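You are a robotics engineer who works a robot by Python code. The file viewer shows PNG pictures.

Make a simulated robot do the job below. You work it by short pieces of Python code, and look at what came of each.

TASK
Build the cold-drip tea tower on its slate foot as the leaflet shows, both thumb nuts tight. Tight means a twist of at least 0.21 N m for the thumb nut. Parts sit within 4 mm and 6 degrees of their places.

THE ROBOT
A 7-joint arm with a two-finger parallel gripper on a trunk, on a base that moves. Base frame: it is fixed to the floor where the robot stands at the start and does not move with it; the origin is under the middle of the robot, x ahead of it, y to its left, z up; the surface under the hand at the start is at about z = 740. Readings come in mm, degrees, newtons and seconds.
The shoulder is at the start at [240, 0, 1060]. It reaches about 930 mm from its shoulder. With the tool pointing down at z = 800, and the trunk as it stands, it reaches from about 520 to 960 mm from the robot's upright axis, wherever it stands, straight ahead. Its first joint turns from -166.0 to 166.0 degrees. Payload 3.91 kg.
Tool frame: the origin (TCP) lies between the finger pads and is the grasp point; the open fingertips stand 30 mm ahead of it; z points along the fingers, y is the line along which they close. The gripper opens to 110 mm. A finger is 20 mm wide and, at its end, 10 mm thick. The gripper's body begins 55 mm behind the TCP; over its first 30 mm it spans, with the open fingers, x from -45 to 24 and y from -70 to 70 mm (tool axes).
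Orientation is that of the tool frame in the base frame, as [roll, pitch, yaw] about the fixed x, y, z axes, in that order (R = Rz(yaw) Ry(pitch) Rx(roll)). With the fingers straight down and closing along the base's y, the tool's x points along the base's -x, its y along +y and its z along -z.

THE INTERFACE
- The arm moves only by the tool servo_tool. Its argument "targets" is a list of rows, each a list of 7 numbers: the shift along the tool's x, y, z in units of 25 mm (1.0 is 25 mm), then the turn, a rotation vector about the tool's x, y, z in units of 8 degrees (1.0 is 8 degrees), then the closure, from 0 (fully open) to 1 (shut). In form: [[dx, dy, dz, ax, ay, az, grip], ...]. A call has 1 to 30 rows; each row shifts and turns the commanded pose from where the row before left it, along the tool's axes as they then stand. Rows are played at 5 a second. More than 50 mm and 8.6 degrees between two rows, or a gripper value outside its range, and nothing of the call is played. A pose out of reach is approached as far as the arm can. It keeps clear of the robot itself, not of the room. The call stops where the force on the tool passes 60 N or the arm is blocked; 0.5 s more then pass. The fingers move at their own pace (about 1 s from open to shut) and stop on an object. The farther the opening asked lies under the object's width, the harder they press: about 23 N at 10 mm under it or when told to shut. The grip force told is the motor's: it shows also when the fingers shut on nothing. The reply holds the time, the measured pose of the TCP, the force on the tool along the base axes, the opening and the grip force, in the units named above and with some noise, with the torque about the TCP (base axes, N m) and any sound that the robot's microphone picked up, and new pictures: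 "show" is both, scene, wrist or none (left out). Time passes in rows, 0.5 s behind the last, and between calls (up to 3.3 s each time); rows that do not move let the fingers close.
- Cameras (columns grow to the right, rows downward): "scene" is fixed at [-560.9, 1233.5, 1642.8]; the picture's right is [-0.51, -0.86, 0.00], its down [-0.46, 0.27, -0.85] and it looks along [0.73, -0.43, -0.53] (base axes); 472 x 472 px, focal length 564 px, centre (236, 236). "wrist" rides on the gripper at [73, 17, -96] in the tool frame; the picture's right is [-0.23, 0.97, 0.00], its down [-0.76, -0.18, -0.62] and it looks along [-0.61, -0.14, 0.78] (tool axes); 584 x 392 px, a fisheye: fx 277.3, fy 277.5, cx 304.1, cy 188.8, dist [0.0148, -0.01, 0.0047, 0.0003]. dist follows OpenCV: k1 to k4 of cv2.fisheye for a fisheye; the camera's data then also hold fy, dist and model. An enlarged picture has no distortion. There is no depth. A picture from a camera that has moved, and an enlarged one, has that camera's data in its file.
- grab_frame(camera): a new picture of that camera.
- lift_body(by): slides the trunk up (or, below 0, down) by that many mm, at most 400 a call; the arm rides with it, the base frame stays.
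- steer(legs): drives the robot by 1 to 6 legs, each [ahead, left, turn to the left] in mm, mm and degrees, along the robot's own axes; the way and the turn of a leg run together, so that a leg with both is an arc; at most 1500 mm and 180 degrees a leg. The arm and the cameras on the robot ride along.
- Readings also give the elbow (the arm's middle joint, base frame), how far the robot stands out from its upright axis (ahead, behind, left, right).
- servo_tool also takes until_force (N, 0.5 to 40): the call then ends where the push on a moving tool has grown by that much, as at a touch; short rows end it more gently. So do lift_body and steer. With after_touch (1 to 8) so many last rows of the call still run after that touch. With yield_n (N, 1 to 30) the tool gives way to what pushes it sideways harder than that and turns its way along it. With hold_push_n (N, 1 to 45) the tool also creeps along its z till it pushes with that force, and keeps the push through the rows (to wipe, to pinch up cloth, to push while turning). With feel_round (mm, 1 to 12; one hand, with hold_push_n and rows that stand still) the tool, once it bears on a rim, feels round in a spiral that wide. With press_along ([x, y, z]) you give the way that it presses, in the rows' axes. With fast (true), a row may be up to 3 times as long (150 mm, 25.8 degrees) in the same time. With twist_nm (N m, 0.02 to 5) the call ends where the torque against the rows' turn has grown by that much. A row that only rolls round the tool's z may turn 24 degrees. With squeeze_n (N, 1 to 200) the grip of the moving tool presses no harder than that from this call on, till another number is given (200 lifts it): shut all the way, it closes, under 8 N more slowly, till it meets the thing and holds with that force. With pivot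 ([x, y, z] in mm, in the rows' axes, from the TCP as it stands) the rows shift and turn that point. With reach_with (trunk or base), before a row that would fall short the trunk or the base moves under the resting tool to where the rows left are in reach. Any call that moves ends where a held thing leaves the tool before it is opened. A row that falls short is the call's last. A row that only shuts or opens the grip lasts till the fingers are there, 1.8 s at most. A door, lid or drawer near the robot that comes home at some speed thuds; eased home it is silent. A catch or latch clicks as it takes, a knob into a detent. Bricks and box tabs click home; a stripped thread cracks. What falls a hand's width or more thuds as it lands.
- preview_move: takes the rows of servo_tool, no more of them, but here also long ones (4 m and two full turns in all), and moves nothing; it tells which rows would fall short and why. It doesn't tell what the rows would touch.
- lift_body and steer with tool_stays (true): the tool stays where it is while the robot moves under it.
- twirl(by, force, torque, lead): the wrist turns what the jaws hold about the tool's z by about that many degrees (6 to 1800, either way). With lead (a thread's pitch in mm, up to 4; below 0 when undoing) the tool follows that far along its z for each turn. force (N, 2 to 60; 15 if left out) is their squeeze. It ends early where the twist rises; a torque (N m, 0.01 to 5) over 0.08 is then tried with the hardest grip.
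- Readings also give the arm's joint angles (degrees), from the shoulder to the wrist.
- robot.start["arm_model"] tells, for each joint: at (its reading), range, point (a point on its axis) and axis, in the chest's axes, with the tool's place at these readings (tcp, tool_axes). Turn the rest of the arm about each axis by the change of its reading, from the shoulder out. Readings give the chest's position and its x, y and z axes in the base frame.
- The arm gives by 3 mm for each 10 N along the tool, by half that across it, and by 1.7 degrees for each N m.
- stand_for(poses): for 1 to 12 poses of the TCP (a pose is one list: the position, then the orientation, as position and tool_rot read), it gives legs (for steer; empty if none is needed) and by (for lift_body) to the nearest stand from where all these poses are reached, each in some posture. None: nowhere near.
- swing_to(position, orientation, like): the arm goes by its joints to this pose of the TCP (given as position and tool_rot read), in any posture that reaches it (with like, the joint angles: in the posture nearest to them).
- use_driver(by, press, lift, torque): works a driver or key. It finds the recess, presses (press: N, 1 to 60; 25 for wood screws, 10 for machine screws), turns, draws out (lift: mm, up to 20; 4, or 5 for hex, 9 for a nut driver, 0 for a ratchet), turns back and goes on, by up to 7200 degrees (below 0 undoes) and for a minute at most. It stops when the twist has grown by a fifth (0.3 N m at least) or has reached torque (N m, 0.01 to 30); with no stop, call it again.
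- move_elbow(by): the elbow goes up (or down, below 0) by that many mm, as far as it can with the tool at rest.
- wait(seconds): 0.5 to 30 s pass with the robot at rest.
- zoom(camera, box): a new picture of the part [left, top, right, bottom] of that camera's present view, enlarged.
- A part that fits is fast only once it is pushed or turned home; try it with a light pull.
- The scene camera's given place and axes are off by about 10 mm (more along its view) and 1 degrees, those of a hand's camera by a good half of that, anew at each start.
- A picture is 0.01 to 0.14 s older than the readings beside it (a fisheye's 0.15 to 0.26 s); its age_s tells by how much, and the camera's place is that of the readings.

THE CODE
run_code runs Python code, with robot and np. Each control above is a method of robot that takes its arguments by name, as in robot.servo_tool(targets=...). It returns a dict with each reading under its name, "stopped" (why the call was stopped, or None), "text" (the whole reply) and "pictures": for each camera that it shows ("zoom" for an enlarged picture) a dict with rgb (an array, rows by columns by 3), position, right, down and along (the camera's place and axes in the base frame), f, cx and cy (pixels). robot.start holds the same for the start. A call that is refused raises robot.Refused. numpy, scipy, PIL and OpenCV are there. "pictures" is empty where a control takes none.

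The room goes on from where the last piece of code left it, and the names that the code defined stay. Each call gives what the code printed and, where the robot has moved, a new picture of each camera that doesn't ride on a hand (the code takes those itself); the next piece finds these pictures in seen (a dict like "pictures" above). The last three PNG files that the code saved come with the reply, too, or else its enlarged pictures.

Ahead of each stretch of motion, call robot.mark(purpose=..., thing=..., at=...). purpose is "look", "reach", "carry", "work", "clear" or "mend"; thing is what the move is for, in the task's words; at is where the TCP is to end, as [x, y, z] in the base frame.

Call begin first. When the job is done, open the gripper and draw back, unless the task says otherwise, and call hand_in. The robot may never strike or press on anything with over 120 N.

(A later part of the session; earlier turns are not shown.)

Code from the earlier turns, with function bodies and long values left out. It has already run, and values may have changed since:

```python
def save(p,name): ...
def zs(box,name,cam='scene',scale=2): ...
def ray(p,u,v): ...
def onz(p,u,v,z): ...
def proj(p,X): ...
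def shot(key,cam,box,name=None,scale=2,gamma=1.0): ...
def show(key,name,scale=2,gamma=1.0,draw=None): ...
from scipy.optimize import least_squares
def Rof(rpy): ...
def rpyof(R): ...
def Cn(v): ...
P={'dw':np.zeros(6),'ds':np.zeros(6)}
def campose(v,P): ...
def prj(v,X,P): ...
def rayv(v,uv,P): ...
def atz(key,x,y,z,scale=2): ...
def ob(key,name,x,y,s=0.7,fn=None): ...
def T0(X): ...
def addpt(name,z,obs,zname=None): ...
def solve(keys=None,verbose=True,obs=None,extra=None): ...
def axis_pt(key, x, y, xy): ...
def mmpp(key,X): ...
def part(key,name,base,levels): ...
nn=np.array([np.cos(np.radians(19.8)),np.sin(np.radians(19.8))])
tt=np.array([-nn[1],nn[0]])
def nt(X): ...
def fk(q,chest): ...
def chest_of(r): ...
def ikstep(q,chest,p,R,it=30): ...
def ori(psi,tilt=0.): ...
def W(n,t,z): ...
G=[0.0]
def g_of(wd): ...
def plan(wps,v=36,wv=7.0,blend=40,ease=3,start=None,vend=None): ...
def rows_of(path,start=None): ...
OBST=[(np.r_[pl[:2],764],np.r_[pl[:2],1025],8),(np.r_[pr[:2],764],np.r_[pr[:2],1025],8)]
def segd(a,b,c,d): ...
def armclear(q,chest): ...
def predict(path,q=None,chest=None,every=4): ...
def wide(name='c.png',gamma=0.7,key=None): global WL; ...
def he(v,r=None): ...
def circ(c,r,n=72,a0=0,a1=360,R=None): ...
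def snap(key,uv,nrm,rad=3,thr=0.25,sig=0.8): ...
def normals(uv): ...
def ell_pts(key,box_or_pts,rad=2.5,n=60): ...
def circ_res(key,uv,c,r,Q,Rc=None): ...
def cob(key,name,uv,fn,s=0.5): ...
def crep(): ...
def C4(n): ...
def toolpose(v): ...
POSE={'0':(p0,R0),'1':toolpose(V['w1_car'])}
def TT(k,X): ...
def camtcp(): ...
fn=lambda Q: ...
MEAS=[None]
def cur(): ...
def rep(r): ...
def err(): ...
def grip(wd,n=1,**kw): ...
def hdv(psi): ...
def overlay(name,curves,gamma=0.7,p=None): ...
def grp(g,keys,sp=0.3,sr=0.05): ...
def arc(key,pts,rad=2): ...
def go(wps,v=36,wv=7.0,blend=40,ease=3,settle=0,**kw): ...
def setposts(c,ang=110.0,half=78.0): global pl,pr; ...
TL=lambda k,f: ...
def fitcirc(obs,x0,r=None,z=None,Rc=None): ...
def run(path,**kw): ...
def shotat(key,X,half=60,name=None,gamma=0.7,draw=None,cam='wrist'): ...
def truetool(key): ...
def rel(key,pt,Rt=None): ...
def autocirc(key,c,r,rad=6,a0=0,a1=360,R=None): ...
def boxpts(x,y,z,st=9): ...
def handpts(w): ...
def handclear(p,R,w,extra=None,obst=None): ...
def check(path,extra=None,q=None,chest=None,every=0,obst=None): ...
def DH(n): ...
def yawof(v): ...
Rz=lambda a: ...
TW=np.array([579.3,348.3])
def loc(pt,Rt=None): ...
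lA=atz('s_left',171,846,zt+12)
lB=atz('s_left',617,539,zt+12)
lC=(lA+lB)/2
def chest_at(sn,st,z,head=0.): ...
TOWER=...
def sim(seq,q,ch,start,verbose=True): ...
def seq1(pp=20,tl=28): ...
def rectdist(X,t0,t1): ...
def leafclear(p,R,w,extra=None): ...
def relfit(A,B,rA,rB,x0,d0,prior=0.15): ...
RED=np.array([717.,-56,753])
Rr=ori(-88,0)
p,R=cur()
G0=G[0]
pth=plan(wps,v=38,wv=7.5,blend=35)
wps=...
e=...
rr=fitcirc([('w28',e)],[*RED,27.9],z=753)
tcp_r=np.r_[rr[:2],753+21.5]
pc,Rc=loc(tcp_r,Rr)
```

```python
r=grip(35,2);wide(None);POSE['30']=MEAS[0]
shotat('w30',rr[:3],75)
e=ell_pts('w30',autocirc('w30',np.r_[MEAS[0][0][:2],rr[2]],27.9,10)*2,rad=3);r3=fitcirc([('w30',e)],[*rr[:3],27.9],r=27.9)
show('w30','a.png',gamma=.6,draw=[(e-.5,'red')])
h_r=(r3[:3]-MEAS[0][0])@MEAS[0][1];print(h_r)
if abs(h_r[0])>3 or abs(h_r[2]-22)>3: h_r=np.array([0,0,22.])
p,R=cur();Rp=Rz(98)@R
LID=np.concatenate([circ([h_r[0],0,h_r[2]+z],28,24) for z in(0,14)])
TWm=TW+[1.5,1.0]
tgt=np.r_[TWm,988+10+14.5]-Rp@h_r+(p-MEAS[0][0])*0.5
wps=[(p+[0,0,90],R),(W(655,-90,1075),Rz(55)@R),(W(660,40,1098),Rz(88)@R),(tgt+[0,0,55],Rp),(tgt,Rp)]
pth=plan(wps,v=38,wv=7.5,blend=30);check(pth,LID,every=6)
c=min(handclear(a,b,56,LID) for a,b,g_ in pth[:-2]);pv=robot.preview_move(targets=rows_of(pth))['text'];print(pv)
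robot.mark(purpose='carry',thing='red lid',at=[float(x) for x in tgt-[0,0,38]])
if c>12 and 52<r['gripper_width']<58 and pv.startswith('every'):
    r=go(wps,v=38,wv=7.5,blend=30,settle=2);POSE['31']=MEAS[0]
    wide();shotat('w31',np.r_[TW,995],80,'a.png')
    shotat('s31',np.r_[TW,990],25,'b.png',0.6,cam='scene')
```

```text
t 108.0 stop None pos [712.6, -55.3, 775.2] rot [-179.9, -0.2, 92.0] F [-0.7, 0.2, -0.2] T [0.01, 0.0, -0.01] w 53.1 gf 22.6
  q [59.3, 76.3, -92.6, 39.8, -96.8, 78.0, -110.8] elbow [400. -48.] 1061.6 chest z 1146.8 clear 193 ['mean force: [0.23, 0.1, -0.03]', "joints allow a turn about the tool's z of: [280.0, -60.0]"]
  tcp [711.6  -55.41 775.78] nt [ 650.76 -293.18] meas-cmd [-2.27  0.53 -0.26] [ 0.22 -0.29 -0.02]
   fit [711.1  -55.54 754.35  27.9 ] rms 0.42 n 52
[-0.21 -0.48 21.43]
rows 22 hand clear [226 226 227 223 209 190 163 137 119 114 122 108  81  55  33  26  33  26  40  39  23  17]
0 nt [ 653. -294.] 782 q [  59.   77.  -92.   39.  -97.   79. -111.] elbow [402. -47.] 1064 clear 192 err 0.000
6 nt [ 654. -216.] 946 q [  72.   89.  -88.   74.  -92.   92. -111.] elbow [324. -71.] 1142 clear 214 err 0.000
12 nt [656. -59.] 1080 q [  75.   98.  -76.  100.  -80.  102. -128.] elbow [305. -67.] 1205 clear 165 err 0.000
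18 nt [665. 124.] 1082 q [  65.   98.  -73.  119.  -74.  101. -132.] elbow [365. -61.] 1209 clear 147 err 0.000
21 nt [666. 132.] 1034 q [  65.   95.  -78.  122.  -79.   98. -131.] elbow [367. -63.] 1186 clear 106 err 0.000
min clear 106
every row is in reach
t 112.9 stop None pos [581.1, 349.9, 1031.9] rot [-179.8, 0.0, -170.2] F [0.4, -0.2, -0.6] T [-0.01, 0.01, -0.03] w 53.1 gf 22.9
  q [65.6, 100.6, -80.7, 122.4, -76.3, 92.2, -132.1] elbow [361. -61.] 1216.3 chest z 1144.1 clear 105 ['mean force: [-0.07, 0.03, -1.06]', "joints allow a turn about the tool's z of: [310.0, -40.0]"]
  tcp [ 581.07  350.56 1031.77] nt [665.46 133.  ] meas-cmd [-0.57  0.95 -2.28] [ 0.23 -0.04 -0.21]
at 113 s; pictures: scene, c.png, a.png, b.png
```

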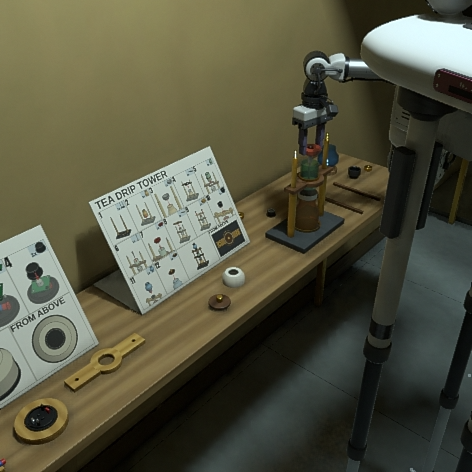

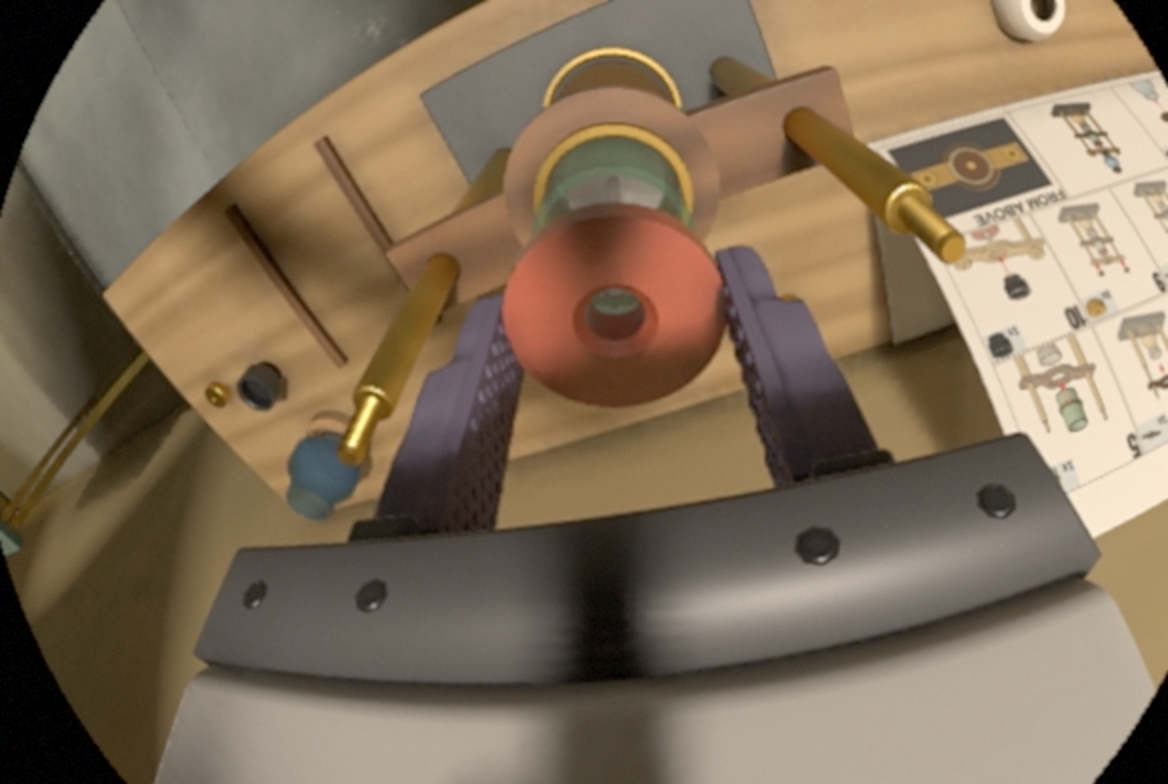

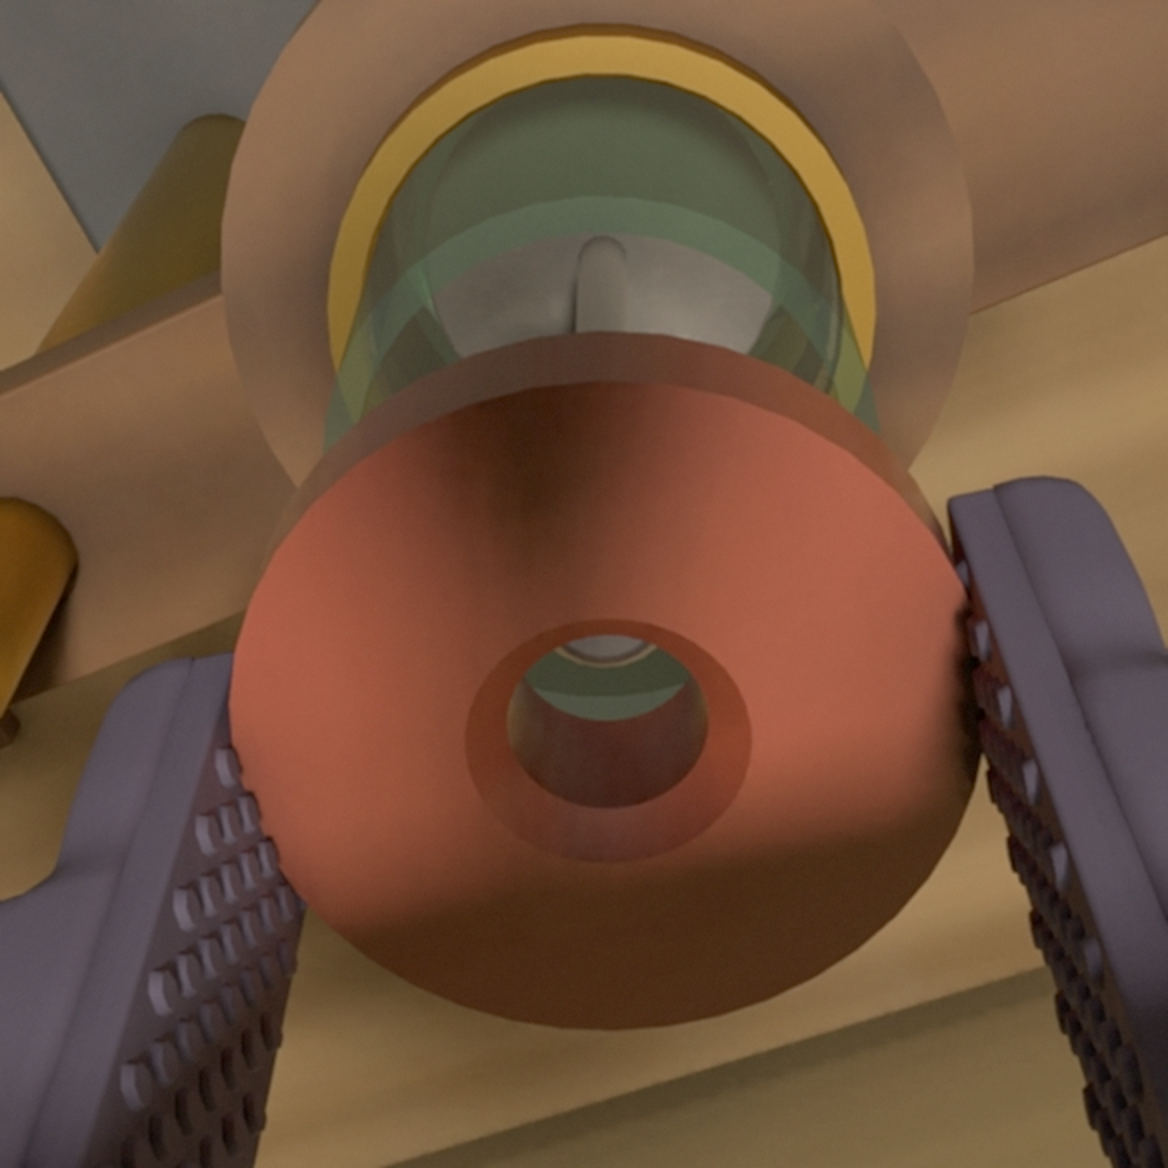

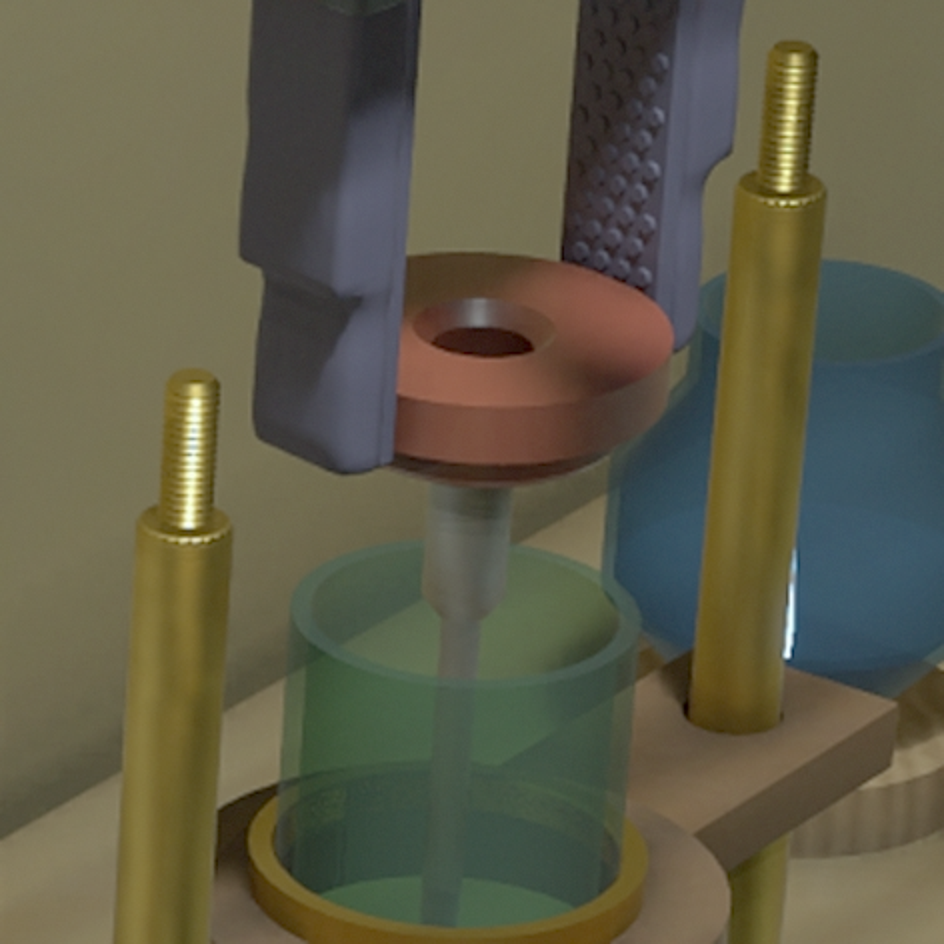

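```python
rimW=arc('w31',[(326,440),(352,345),(410,272),(500,214),(600,197),(700,212),(790,265),(850,340),(878,425)],3)
lidW=np.r_[arc('w31',[(232,680),(262,570),(350,467),(480,400),(610,381),(740,400),(860,465),(935,550)],3),arc('w31',[(965,800),(900,910),(770,998),(610,1030),(460,1005),(330,925)],3)]
rimS=arc('s31',[(415,541),(340,558),(291,605),(320,652),(400,683),(480,689),(570,675),(640,622),(605,572),(530,546)],2)
lidS=arc('s31',[(410,254),(480,251),(560,262),(640,290),(674,335),(640,380),(560,401),(480,404),(410,398)],2)
x=relfit([('w31',rimW),('s31',rimS)],[('w31',lidW),('s31',lidS)],25.6,27.9,[*TW,968],[0,0,42])
d=-x[3:5]+0.25*np.array([0.51,0.86])
if np.linalg.norm(d)<2:
    p,R=cur();D=x[5]-8.7
    path=[(p+[*(d*min(1,z/3)),-z],R,G[0]) for z in [3,6,8,10,13,17,21,24,26.5,29,31.5,34,36.5,39] if z<D+6]
    r=run(path,until_force=3)
    print('expected',D,'travel',MEAS[0][0][2]-POSE['31'][0][2],r['position'][2]-1031.9)
    shotat('s32',np.r_[TW,975],25,'b.png',0.6,cam='scene')
```

```text
A [579.76 347.44 966.98] B-A [-0.06  0.4  45.48] nt [0.08 0.39] sd [0.19 0.07 0.17] shift [ 1.32  2.24 -1.42] r [25.85 27.8 ] rms 0.50
t 116.5 stop stopped in row 14: the force on the tool changed by as much as was asked; the commanded pose now lies on the row's line, as far along as the tool got pos [581.5, 350.2, 997.2] rot [-179.8, 0.1, -170.2] F [-0.5, -0.4, 0.5] T [-0.03, -0.02, -0.03] w 53.1 gf 22.9
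  q [65.5, 98.3, -85.0, 123.7, -80.6, 89.6, -131.4] elbow [365. -63.] 1199.3 chest z 1144.0 clear 75 ["joints allow a turn about the tool's z of: [310.0, -40.0]", "stopped in row 14: the force on the tool changed by as much as was asked; the commanded pose now lies on the row's line, as far along as the tool got"]
  tcp [581.16 350.68 996.57] nt [665.59 133.08] meas-cmd [-0.66  1.25  0.  ] [ 0.23 -0.04 -0.27]
expected 36.782288213159205 travel -35.1968227073387 -34.700000000000045
at 116 s; pictures: scene, b.png
```

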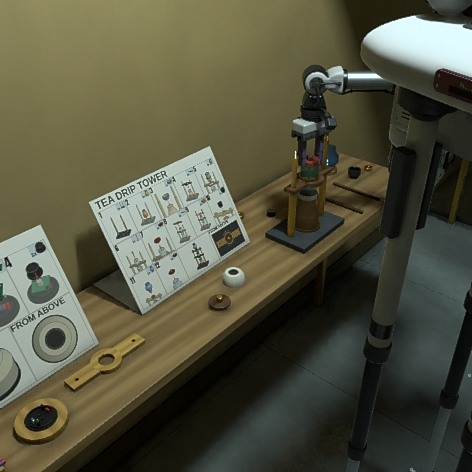

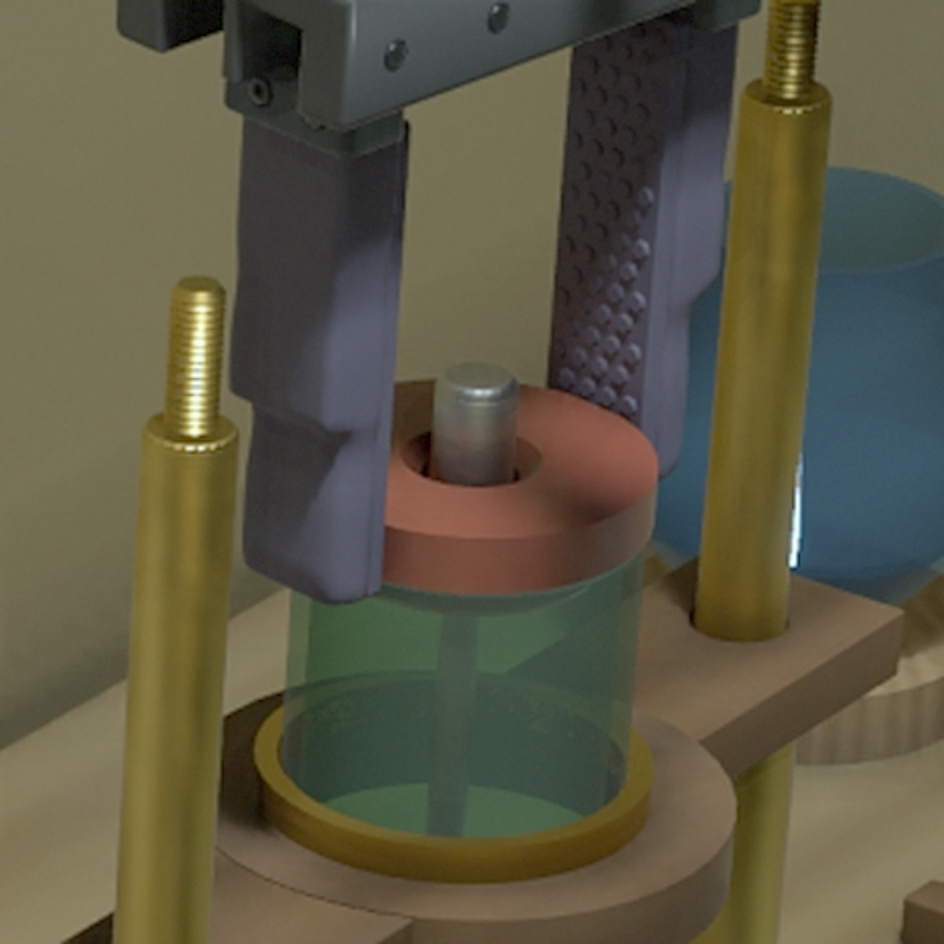

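```python
OBST[:]=TOWER+[(np.r_[TW,940],np.r_[TW,955],32),(np.r_[TW,950],np.r_[TW,985],7)]
lCw=lC+np.r_[-1*nn+4*tt,0];lang=109.5
Rl=ori(lang+30-180,0);tcp_l=np.r_[lCw[:2],773.5]
p,R=cur();G0=G[0];G[0]=g_of(74)
wps=[(np.r_[p[:2],1090],R,74),(W(665,300,1090),ori(0,0)),(W(675,560,1020),ori(-20,0),88),(tcp_l+[0,0,105]-12*np.r_[nn,0],Rl),(tcp_l+[0,0,45],Rl)]
pth=plan(wps,v=44,blend=38);check(pth,every=6);G[0]=G0
lc=[leafclear(a,b,110*(1-g)) for a,b,g in pth];print(np.round(lc));pv=robot.preview_move(targets=rows_of(pth))['text'];print(pv)
c=min(handclear(a,b,110*(1-g)) for a,b,g in pth[2:])
if c>12 and min(lc)>15 and pv.startswith('every'):
    robot.mark(purpose='clear',thing='red lid',at=[float(x) for x in wps[0][0]])
    r=grip(74,1)
    robot.mark(purpose='reach',thing='light shelf',at=[float(x) for x in tcp_l])
    r=go(wps,v=44,blend=38,settle=2);POSE['33']=MEAS[0]
    lAw,lBw=lA+lCw-lC,lB+lCw-lC
    wide();shotat('w33',lCw,150,'a.png',draw=[circ(lCw,35),circ(lAw,4.7,12),circ(lBw,4.7,12)])
    shotat('s33',np.r_[TW,950],40,'b.png',0.6,cam='scene')
```

```text
rows 25 hand clear [  5  16  23  23  29  31  29  56  91 127 166 206 248 285 320 355 391 429 464 499 535 562 572 572 572]
0 nt [666. 132.] 1004 q [  65.   99.  -84.  123.  -80.   90. -132.] elbow [362. -63.] 1202 clear 81 err 0.000
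6 nt [665. 271.] 1090 q [  50.  111.  -75.  125.  -65.   90. -105.] elbow [444. -14.] 1279 clear 152 err 0.000
12 nt [673. 517.] 1032 q [  8. 117. -93. 115. -66.  77. -60.] elbow [600. 169.] 1305 clear 203 err 0.000
18 nt [674. 750.] 932 q [ -33.  105. -109.   80.  -71.   74.  -39.] elbow [633. 402.] 1225 clear 195 err 0.000
24 nt [686. 868.] 819 q [ -60.   87. -113.   36.  -72.   74.  -46.] elbow [554. 543.] 1111 clear 257 err 0.000
min clear 81
[200. 210. 218. 217. 216. 213. 211. 207. 199. 189. 180. 171. 162. 152. 142. 132. 122. 117. 120.  96.  83.  69.  51.  37.  32.]
every row is in reach
t 117.2 stop None pos [581.5, 350.2, 997.2] rot [-179.8, 0.1, -170.2] F [-0.3, 0.0, -0.2] T [0.04, -0.01, -0.04] w 73.8 gf 0.0
  q [65.5, 98.3, -85.0, 123.7, -80.6, 89.6, -131.4] elbow [365. -63.] 1199.3 chest z 1144.1 clear 75 ['mean force: [0.24, 0.15, 0.22]', "joints allow a turn about the tool's z of: [310.0, -40.0]"]
  tcp [581.16 350.67 996.48] nt [665.59 133.07] meas-cmd [-0.66  1.24 -0.1 ] [ 0.22 -0.04 -0.27]
t 122.7 stop None pos [355.3, 1049.5, 819.2] rot [179.9, 0.1, 139.5] F [0.2, -0.4, 0.7] T [-0.01, 0.02, 0.01] w 87.7 gf 0.1
  q [-59.4, 83.7, -104.5, 34.1, -81.8, 76.8, -46.4] elbow [554. 541.] 1101.1 chest z 1149.8 clear 256 ['mean force: [0.06, 0.03, -0.09]', "joints allow a turn about the tool's z of: [220.0, -120.0]"]
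  tcp [ 353.89 1049.02  819.78] nt [688.31 867.12] meas-cmd [2.33 0.12 1.28] [-0.01 -0.22  0.08]
at 123 s; pictures: scene, c.png, a.png, b.png
```

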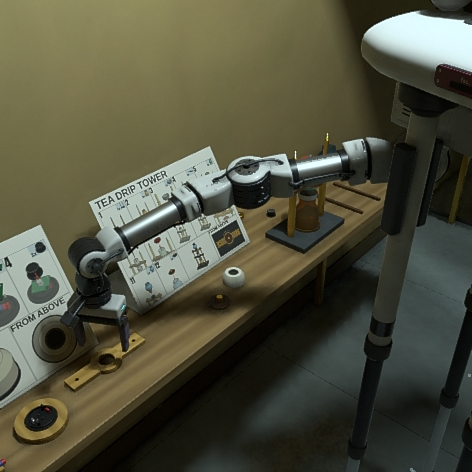

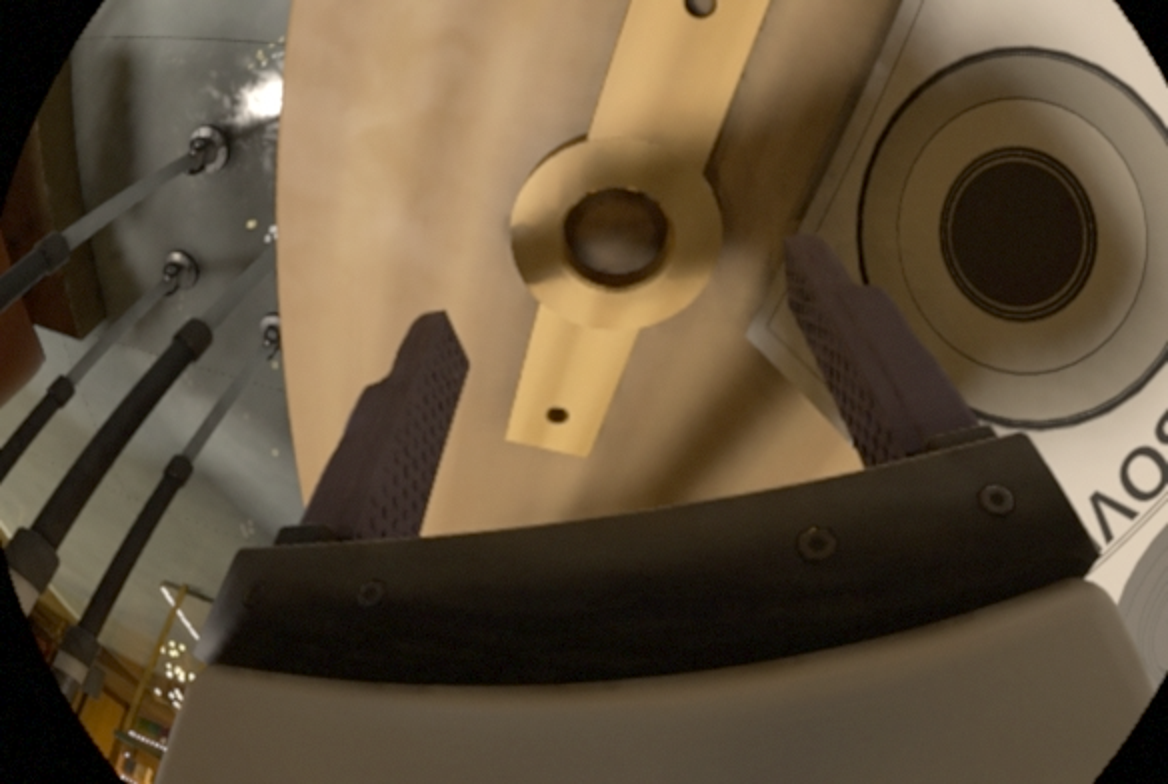

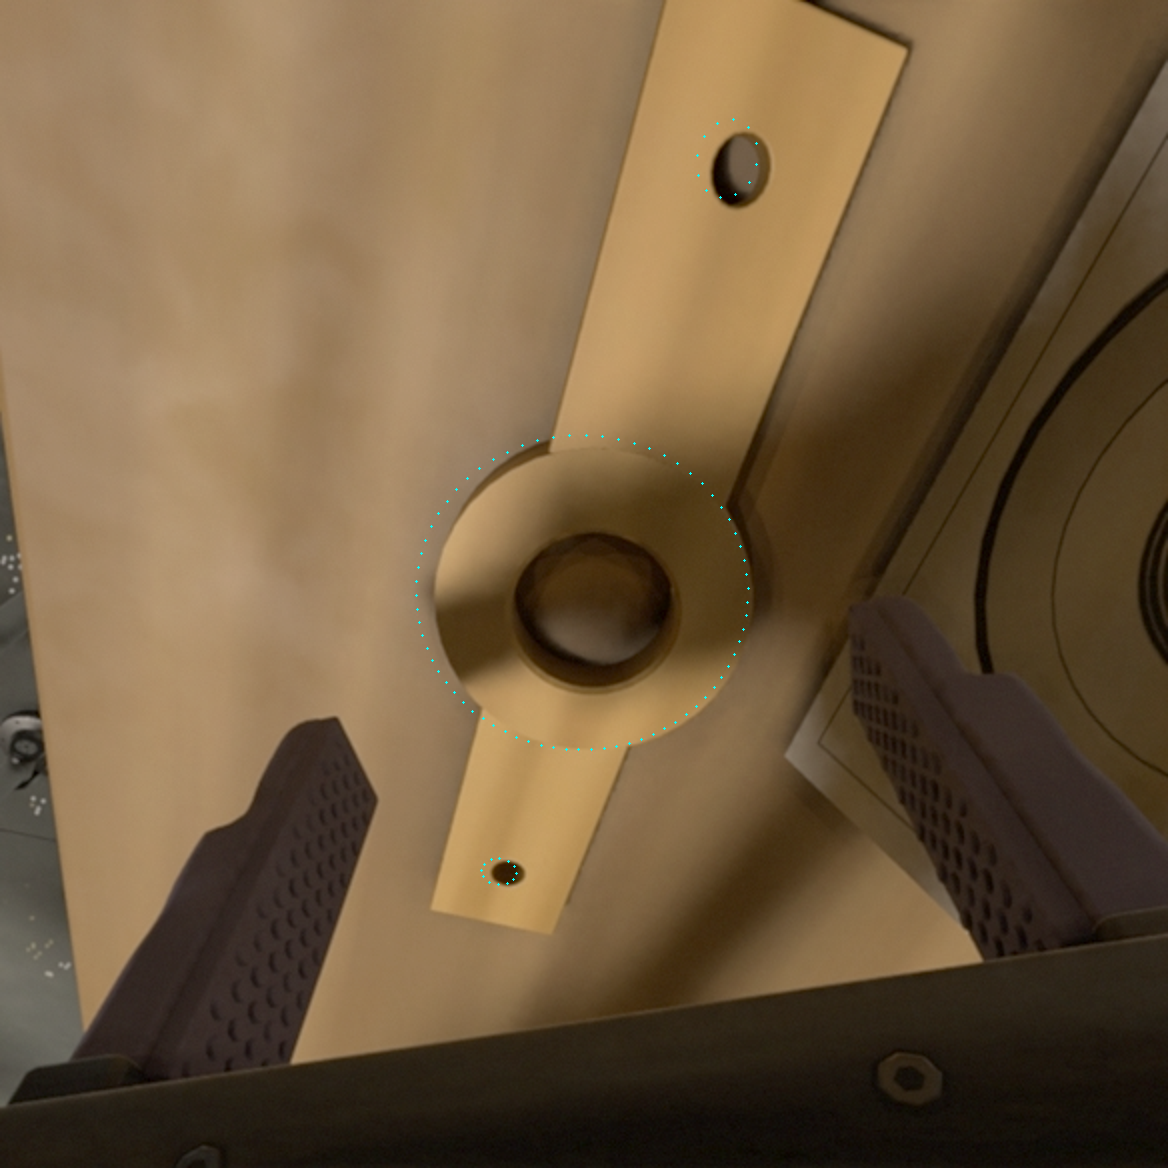

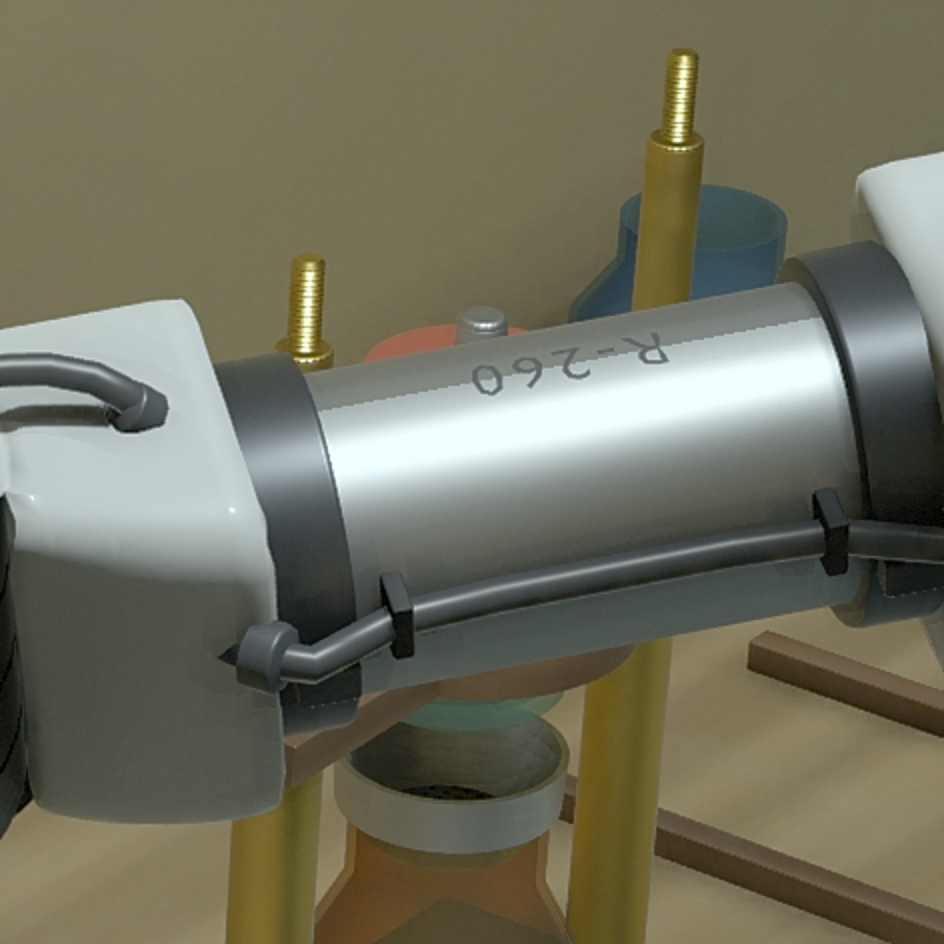

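```python
a0=atz('w33',741,169,752.4);b0=atz('w33',508,873,752.4)
shotat('w33A',a0,22);shotat('w33B',b0,22)
eA=ell_pts('w33A',autocirc('w33A',a0,4.7,10)*2,rad=4);eB=ell_pts('w33B',autocirc('w33B',b0,4.7,10)*2,rad=4)
for z in(750,752.4):
    A_=fitcirc([('w33A',eA)],[*a0,4.7],z=z);B_=fitcirc([('w33B',eB)],[*b0,4.7],z=z);print(z,np.linalg.norm(A_[:2]-B_[:2]),yawof(A_-B_))
from scipy.optimize import brentq
def cen(k,e,z): return np.r_[least_squares(lambda x:circ_res(k,e,np.r_[x[:2],z],x[2],P),np.r_[atz(k,*(e.mean(0)*2),z)[:2],4.7],loss='soft_l1').x[:2],z]
zl=brentq(lambda z:np.linalg.norm(cen('w33A',eA,z)-cen('w33B',eB,z))-155.4,740,765);A_,B_=cen('w33A',eA,zl),cen('w33B',eB,zl);C_=(A_+B_)/2;lang=yawof(A_-B_);print(zl,C_,lang)
ringo=fitcirc([('w33',np.r_[autocirc('w33',C_,34,3,150,255),autocirc('w33',C_,34,3,-35,65)])],[*C_,34],z=zl)
show('w33A','a.png',gamma=.7,draw=[(eA-.5,'red')]);show('w33B','b.png',gamma=.7,draw=[(eB-.5,'red')])
tcp_l=np.r_[C_[:2],zl+20.5];Rl=ori(lang+30-180,0);pc,Rc=loc(tcp_l,Rl)
print(pc,robot.preview_move(targets=rows_of(plan([(pc,Rc)])))['text'])
```

```text
fit [ 328.46 1122.85  750.      4.69] rms 1.19 n 46
   fit [380.52 974.72 750.     4.67] rms 0.44 n 60
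750 157.0094451801947 109.36349585314676
   fit [ 328.17 1122.62  752.4     4.62] rms 1.19 n 46
   fit [379.46 976.67 752.4    4.6 ] rms 0.44 n 60
752.4 154.69952652584314 109.36349606529862
751.6753258698351 [ 354.02 1049.39  751.68] 109.35764616321005
   fit [ 354.24 1049.28  751.68   33.93] rms 0.46 n 143
[ 351.69 1049.27  770.9 ] every row is in reach
at 123 s; pictures: scene, a.png, b.png
```

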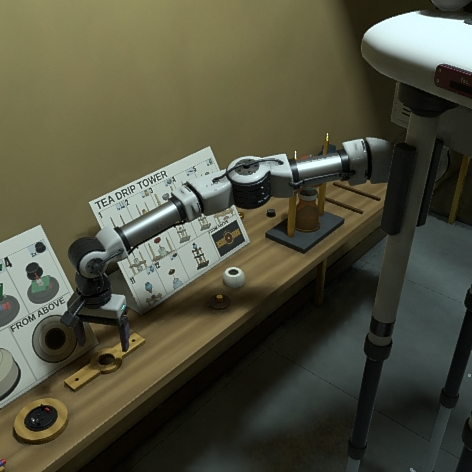

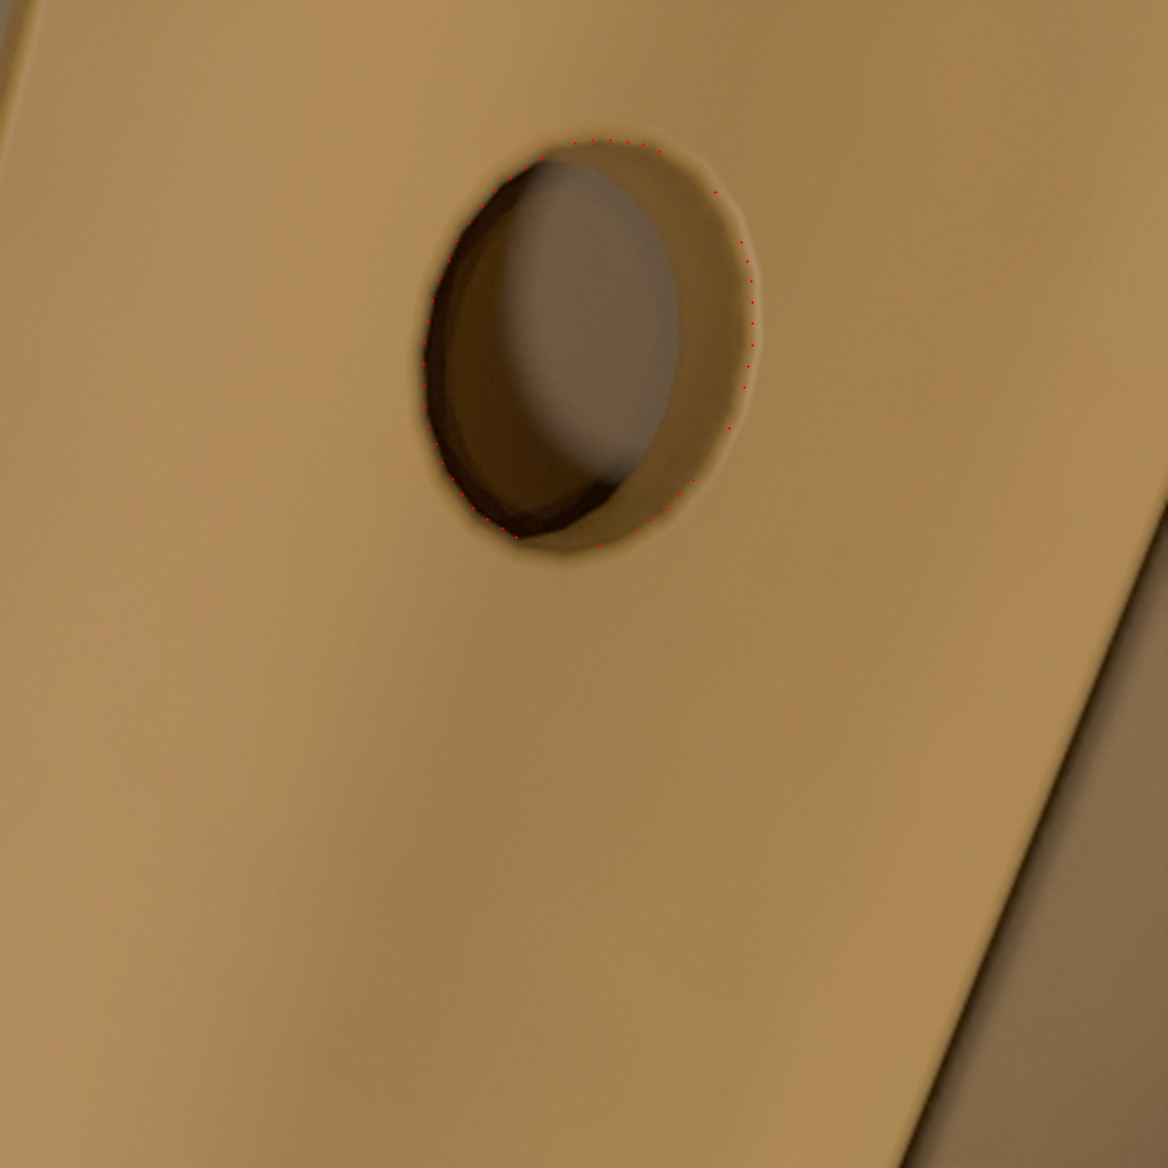

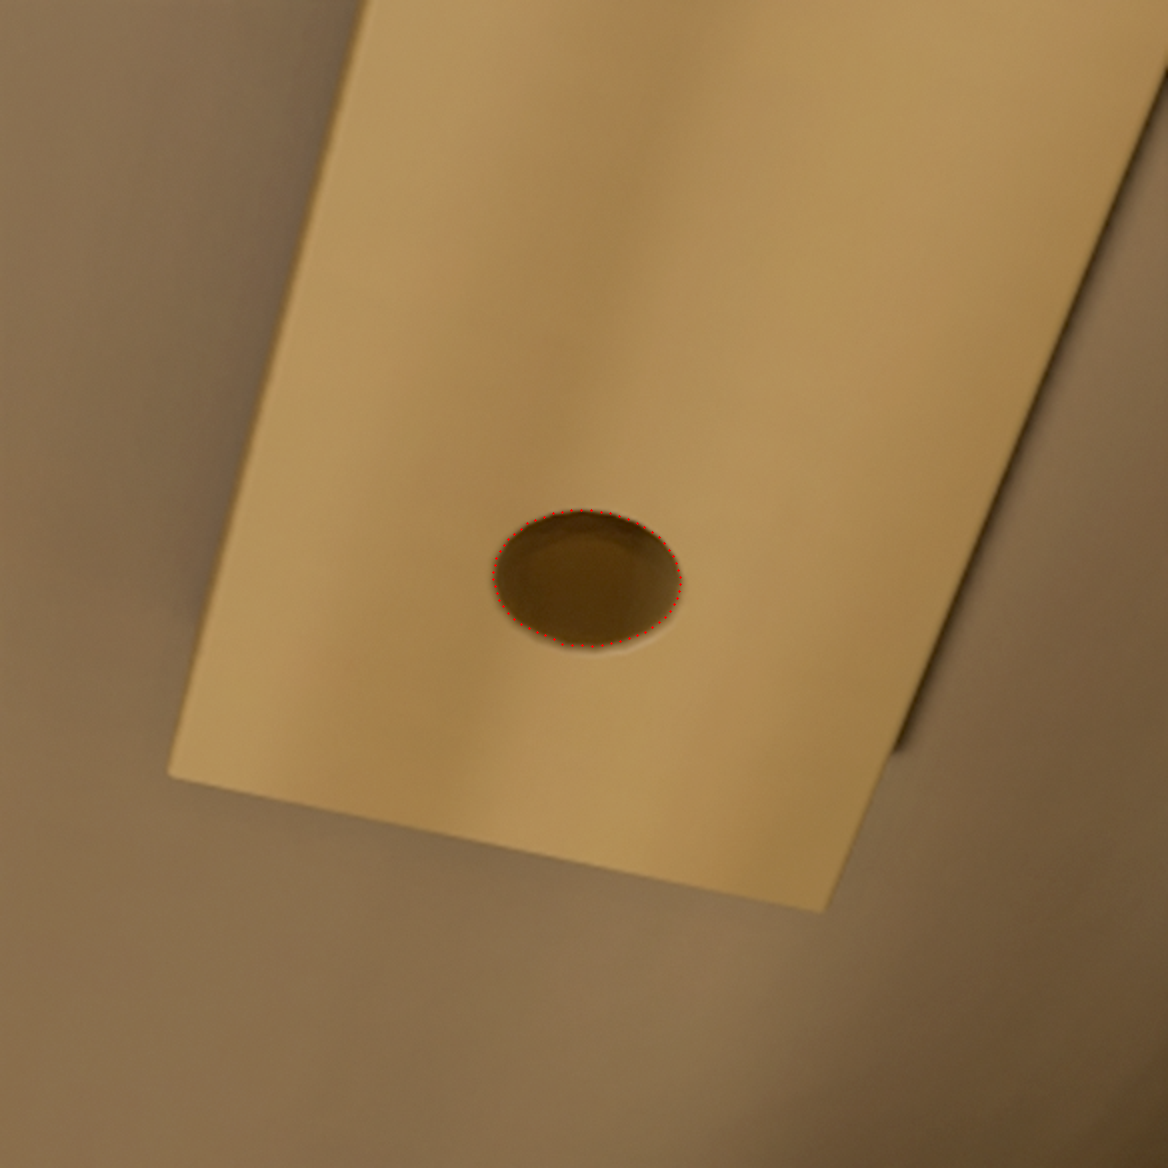

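```python
r=go([(pc+[0,0,16],Rc,84)],v=14,ease=1)
r=go([(pc,Rc)],v=4,ease=0,until_force=4,settle=1)
wide();shotat('s34',lC,45,'b.png',0.6,cam='scene')
```

```text
t 124.0 stop None pos [354.1, 1050.3, 787.2] rot [179.9, 0.0, 139.3] F [0.7, -0.3, -1.4] T [-0.05, -0.02, 0.01] w 83.8 gf 0.0
  q [-62.4, 80.3, -104.4, 27.8, -81.8, 74.7, -49.2] elbow [539. 551.] 1080.2 chest z 1149.8 clear 263 ["joints allow a turn about the tool's z of: [220.0, -120.0]"]
  tcp [ 351.69 1051.28  786.77] nt [687. 870.] meas-cmd [-0.01  2.   -0.13] [ 0.08 -0.3   0.05]
t 125.2 stop None pos [352.5, 1051.3, 770.0] rot [179.9, 0.0, 139.3] F [-0.7, 0.2, -1.0] T [0.03, -0.02, -0.02] w 83.8 gf 0.1
  q [-65.0, 78.4, -104.0, 22.6, -81.6, 73.9, -51.7] elbow [526. 558.] 1069.6 chest z 1149.8 clear 270 ["joints allow a turn about the tool's z of: [220.0, -120.0]"]
  tcp [ 351.33 1050.27  770.33] nt [686.32 869.17] meas-cmd [-0.37  1.   -0.57] [ 0.13 -0.31  0.08]
at 125 s; pictures: scene, c.png, b.png
```

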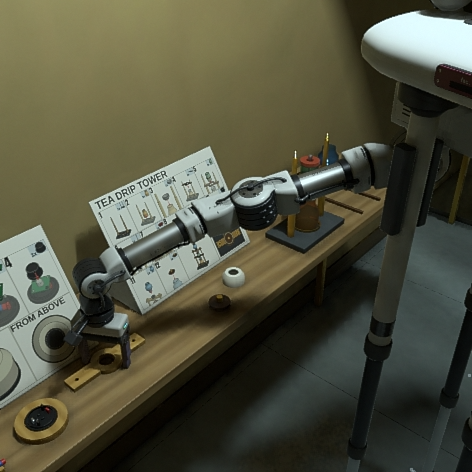

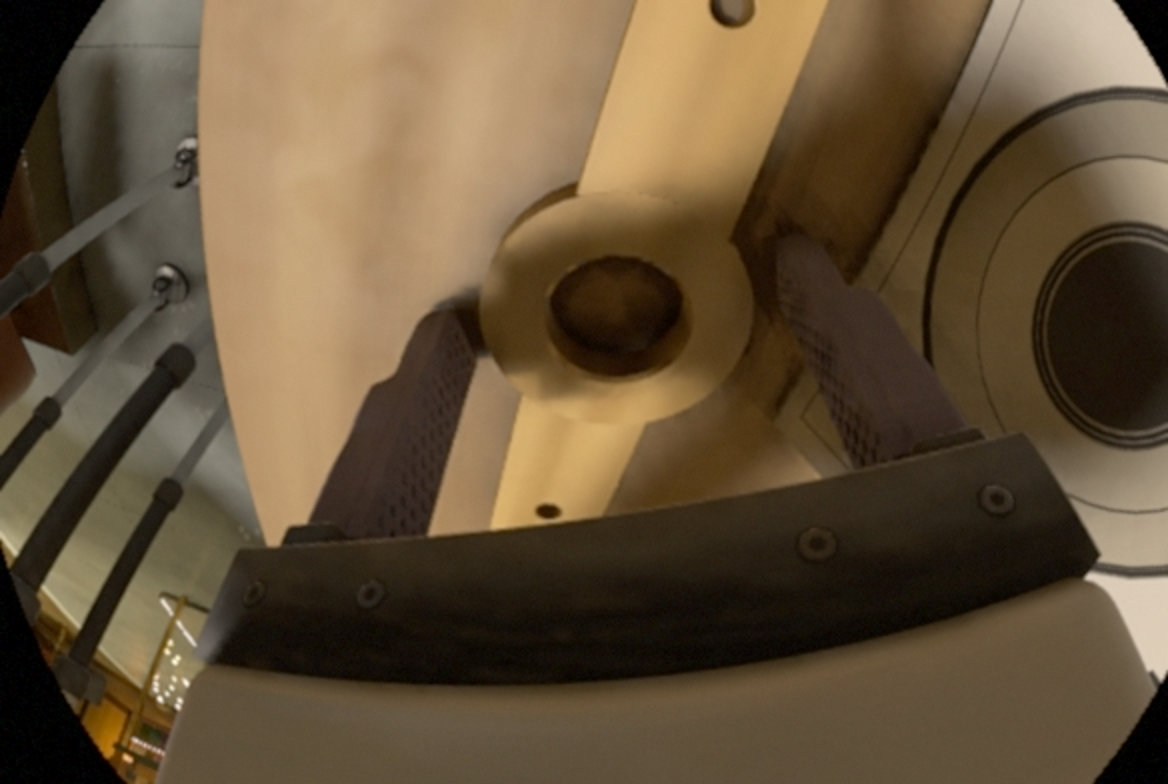

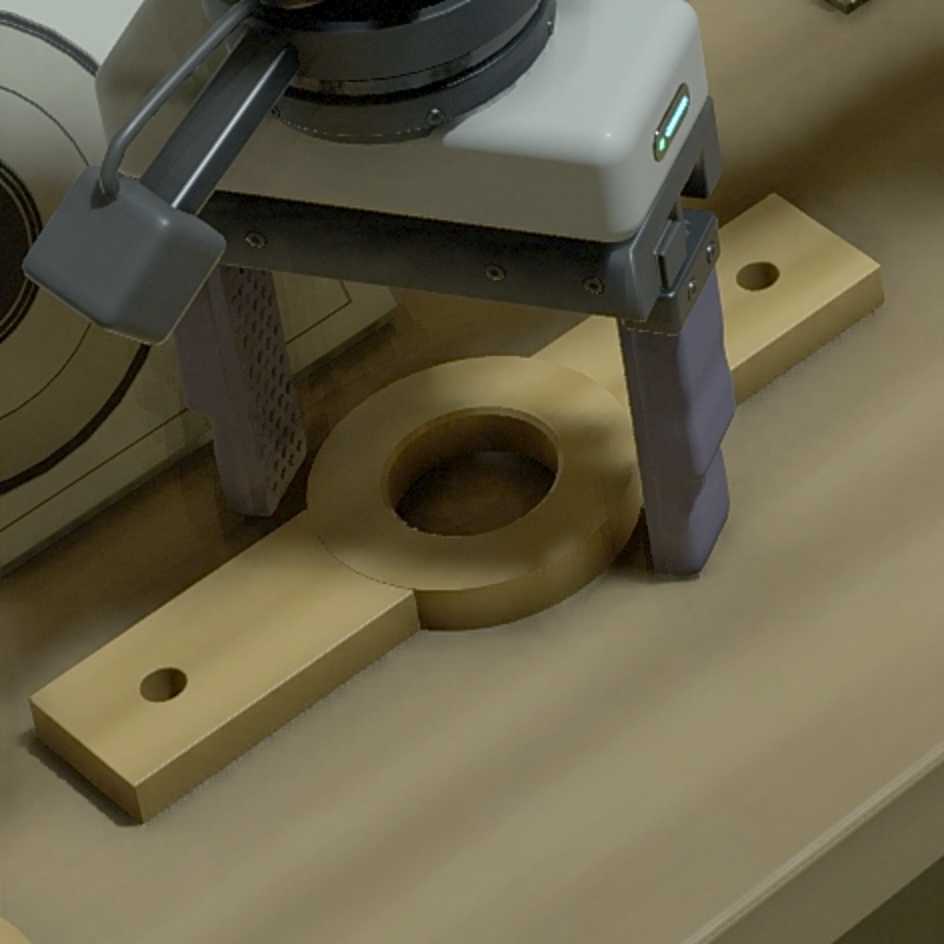

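```python
r=grip(45,2);wide(None);POSE['35']=MEAS[0];pT,RT=MEAS[0]
def widept(x,y,z):
    c,R=campose(WL,P);q=dict(WL);q.update(position=c,right=R[:,0],down=R[:,1],along=R[:,2]);return onz(q,x/2,y/2,z)
a0=widept(733,9,zl);b0=widept(548,511,zl)
shotat('w35A',a0,26);shotat('w35B',b0,24)
eA=ell_pts('w35A',autocirc('w35A',a0,4.65,22)*2,rad=4);eB=ell_pts('w35B',autocirc('w35B',b0,4.65,14)*2,rad=4)
show('w35A','a.png',gamma=.7,draw=[(eA-.5,'red')]);show('w35B','b.png',gamma=.7,draw=[(eB-.5,'red')])
zl2=brentq(lambda z:np.linalg.norm(cen('w35A',eA,z)-cen('w35B',eB,z))-155.4,740,765);A_,B_=cen('w35A',eA,zl2),cen('w35B',eB,zl2)
hAt=(A_-pT)@RT;hBt=(B_-pT)@RT;print(zl2,hAt,hBt,yawof(A_-B_))
dy=110.1-yawof(A_-B_);p,R=cur();Rp=Rz(dy)@R;hc=(hAt+hBt)/2
u=(hAt-hBt)/155.4;Rs=np.c_[u,np.cross([0,0,1],u),[0,0,1]]
SHELF=np.r_[hc+boxpts((-98,98),(-17,17),(0,12.5))@Rs.T,circ(hc+[0,0,12],34,24)]
tgt=np.r_[TW+[1.2,2.0],1031+12+12]-Rz(dy)@RT@hc+(p-pT)*0.5
wps=[(p+[0,0,60]-10*np.r_[nn,0],R),(W(660,780,900),R),(W(665,480,1075),Rp),(W(665,300,1092),Rp),(tgt+[0,0,14],Rp),(tgt,Rp)]
pth=plan(wps,v=42,blend=30);check(pth,SHELF,every=6)
print(np.round([leafclear(a,b,68,SHELF) for a,b,g in pth]));print(robot.preview_move(targets=rows_of(pth))['text'])
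```

```text
t 126.2 stop None pos [352.4, 1051.4, 770.0] rot [180.0, 0.0, 139.3] F [0.0, 0.6, -0.3] T [-0.03, 0.02, -0.01] w 66.2 gf 22.8
  q [-65.0, 78.4, -104.0, 22.6, -81.6, 73.9, -51.7] elbow [526. 558.] 1069.6 chest z 1149.8 clear 270 ['mean force: [0.03, -0.02, 0.15]', "joints allow a turn about the tool's z of: [220.0, -120.0]"]
  tcp [ 351.27 1050.3   770.39] nt [686.28 869.21] meas-cmd [-0.42  1.02 -0.51] [ 0.14 -0.27  0.08]
750.9006118629825 [66.55 38.62 19.65] [-68.21 -38.78  19.32] 109.48810214237106
rows 25 hand clear [551 546 534 506 472 438 404 369 336 304 274 246 218 183 146 108  70  37  25  25  25  24  21  16   9]
0 nt [685. 868.] 777 q [ -63.   80. -104.   27.  -82.   74.  -50.] elbow [534. 553.] 1076 clear 264 err 0.000
6 nt [661. 740.] 924 q [ -30.   98. -102.   85.  -81.   79.  -27.] elbow [645. 384.] 1192 clear 164 err 0.000
12 nt [664. 532.] 1045 q [  6. 110. -87. 114. -71.  84. -32.] elbow [618. 173.] 1273 clear 175 err 0.000
18 nt [665. 300.] 1091 q [ 45. 107. -74. 125. -67.  93. -57.] elbow [475.  -6.] 1262 clear 164 err 0.000
24 nt [664. 133.] 1075 q [ 65.  99. -74. 120. -74.  99. -82.] elbow [366. -60.] 1217 clear 143 err 0.000
min clear 143
[ 20.  33.  52.  71.  91. 115. 124. 125. 134. 144. 154. 164. 173. 183. 189. 191. 193. 195. 196. 196. 201. 209. 210. 210. 210.]
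every row is in reach
at 126 s; pictures: scene, a.png, b.png
```

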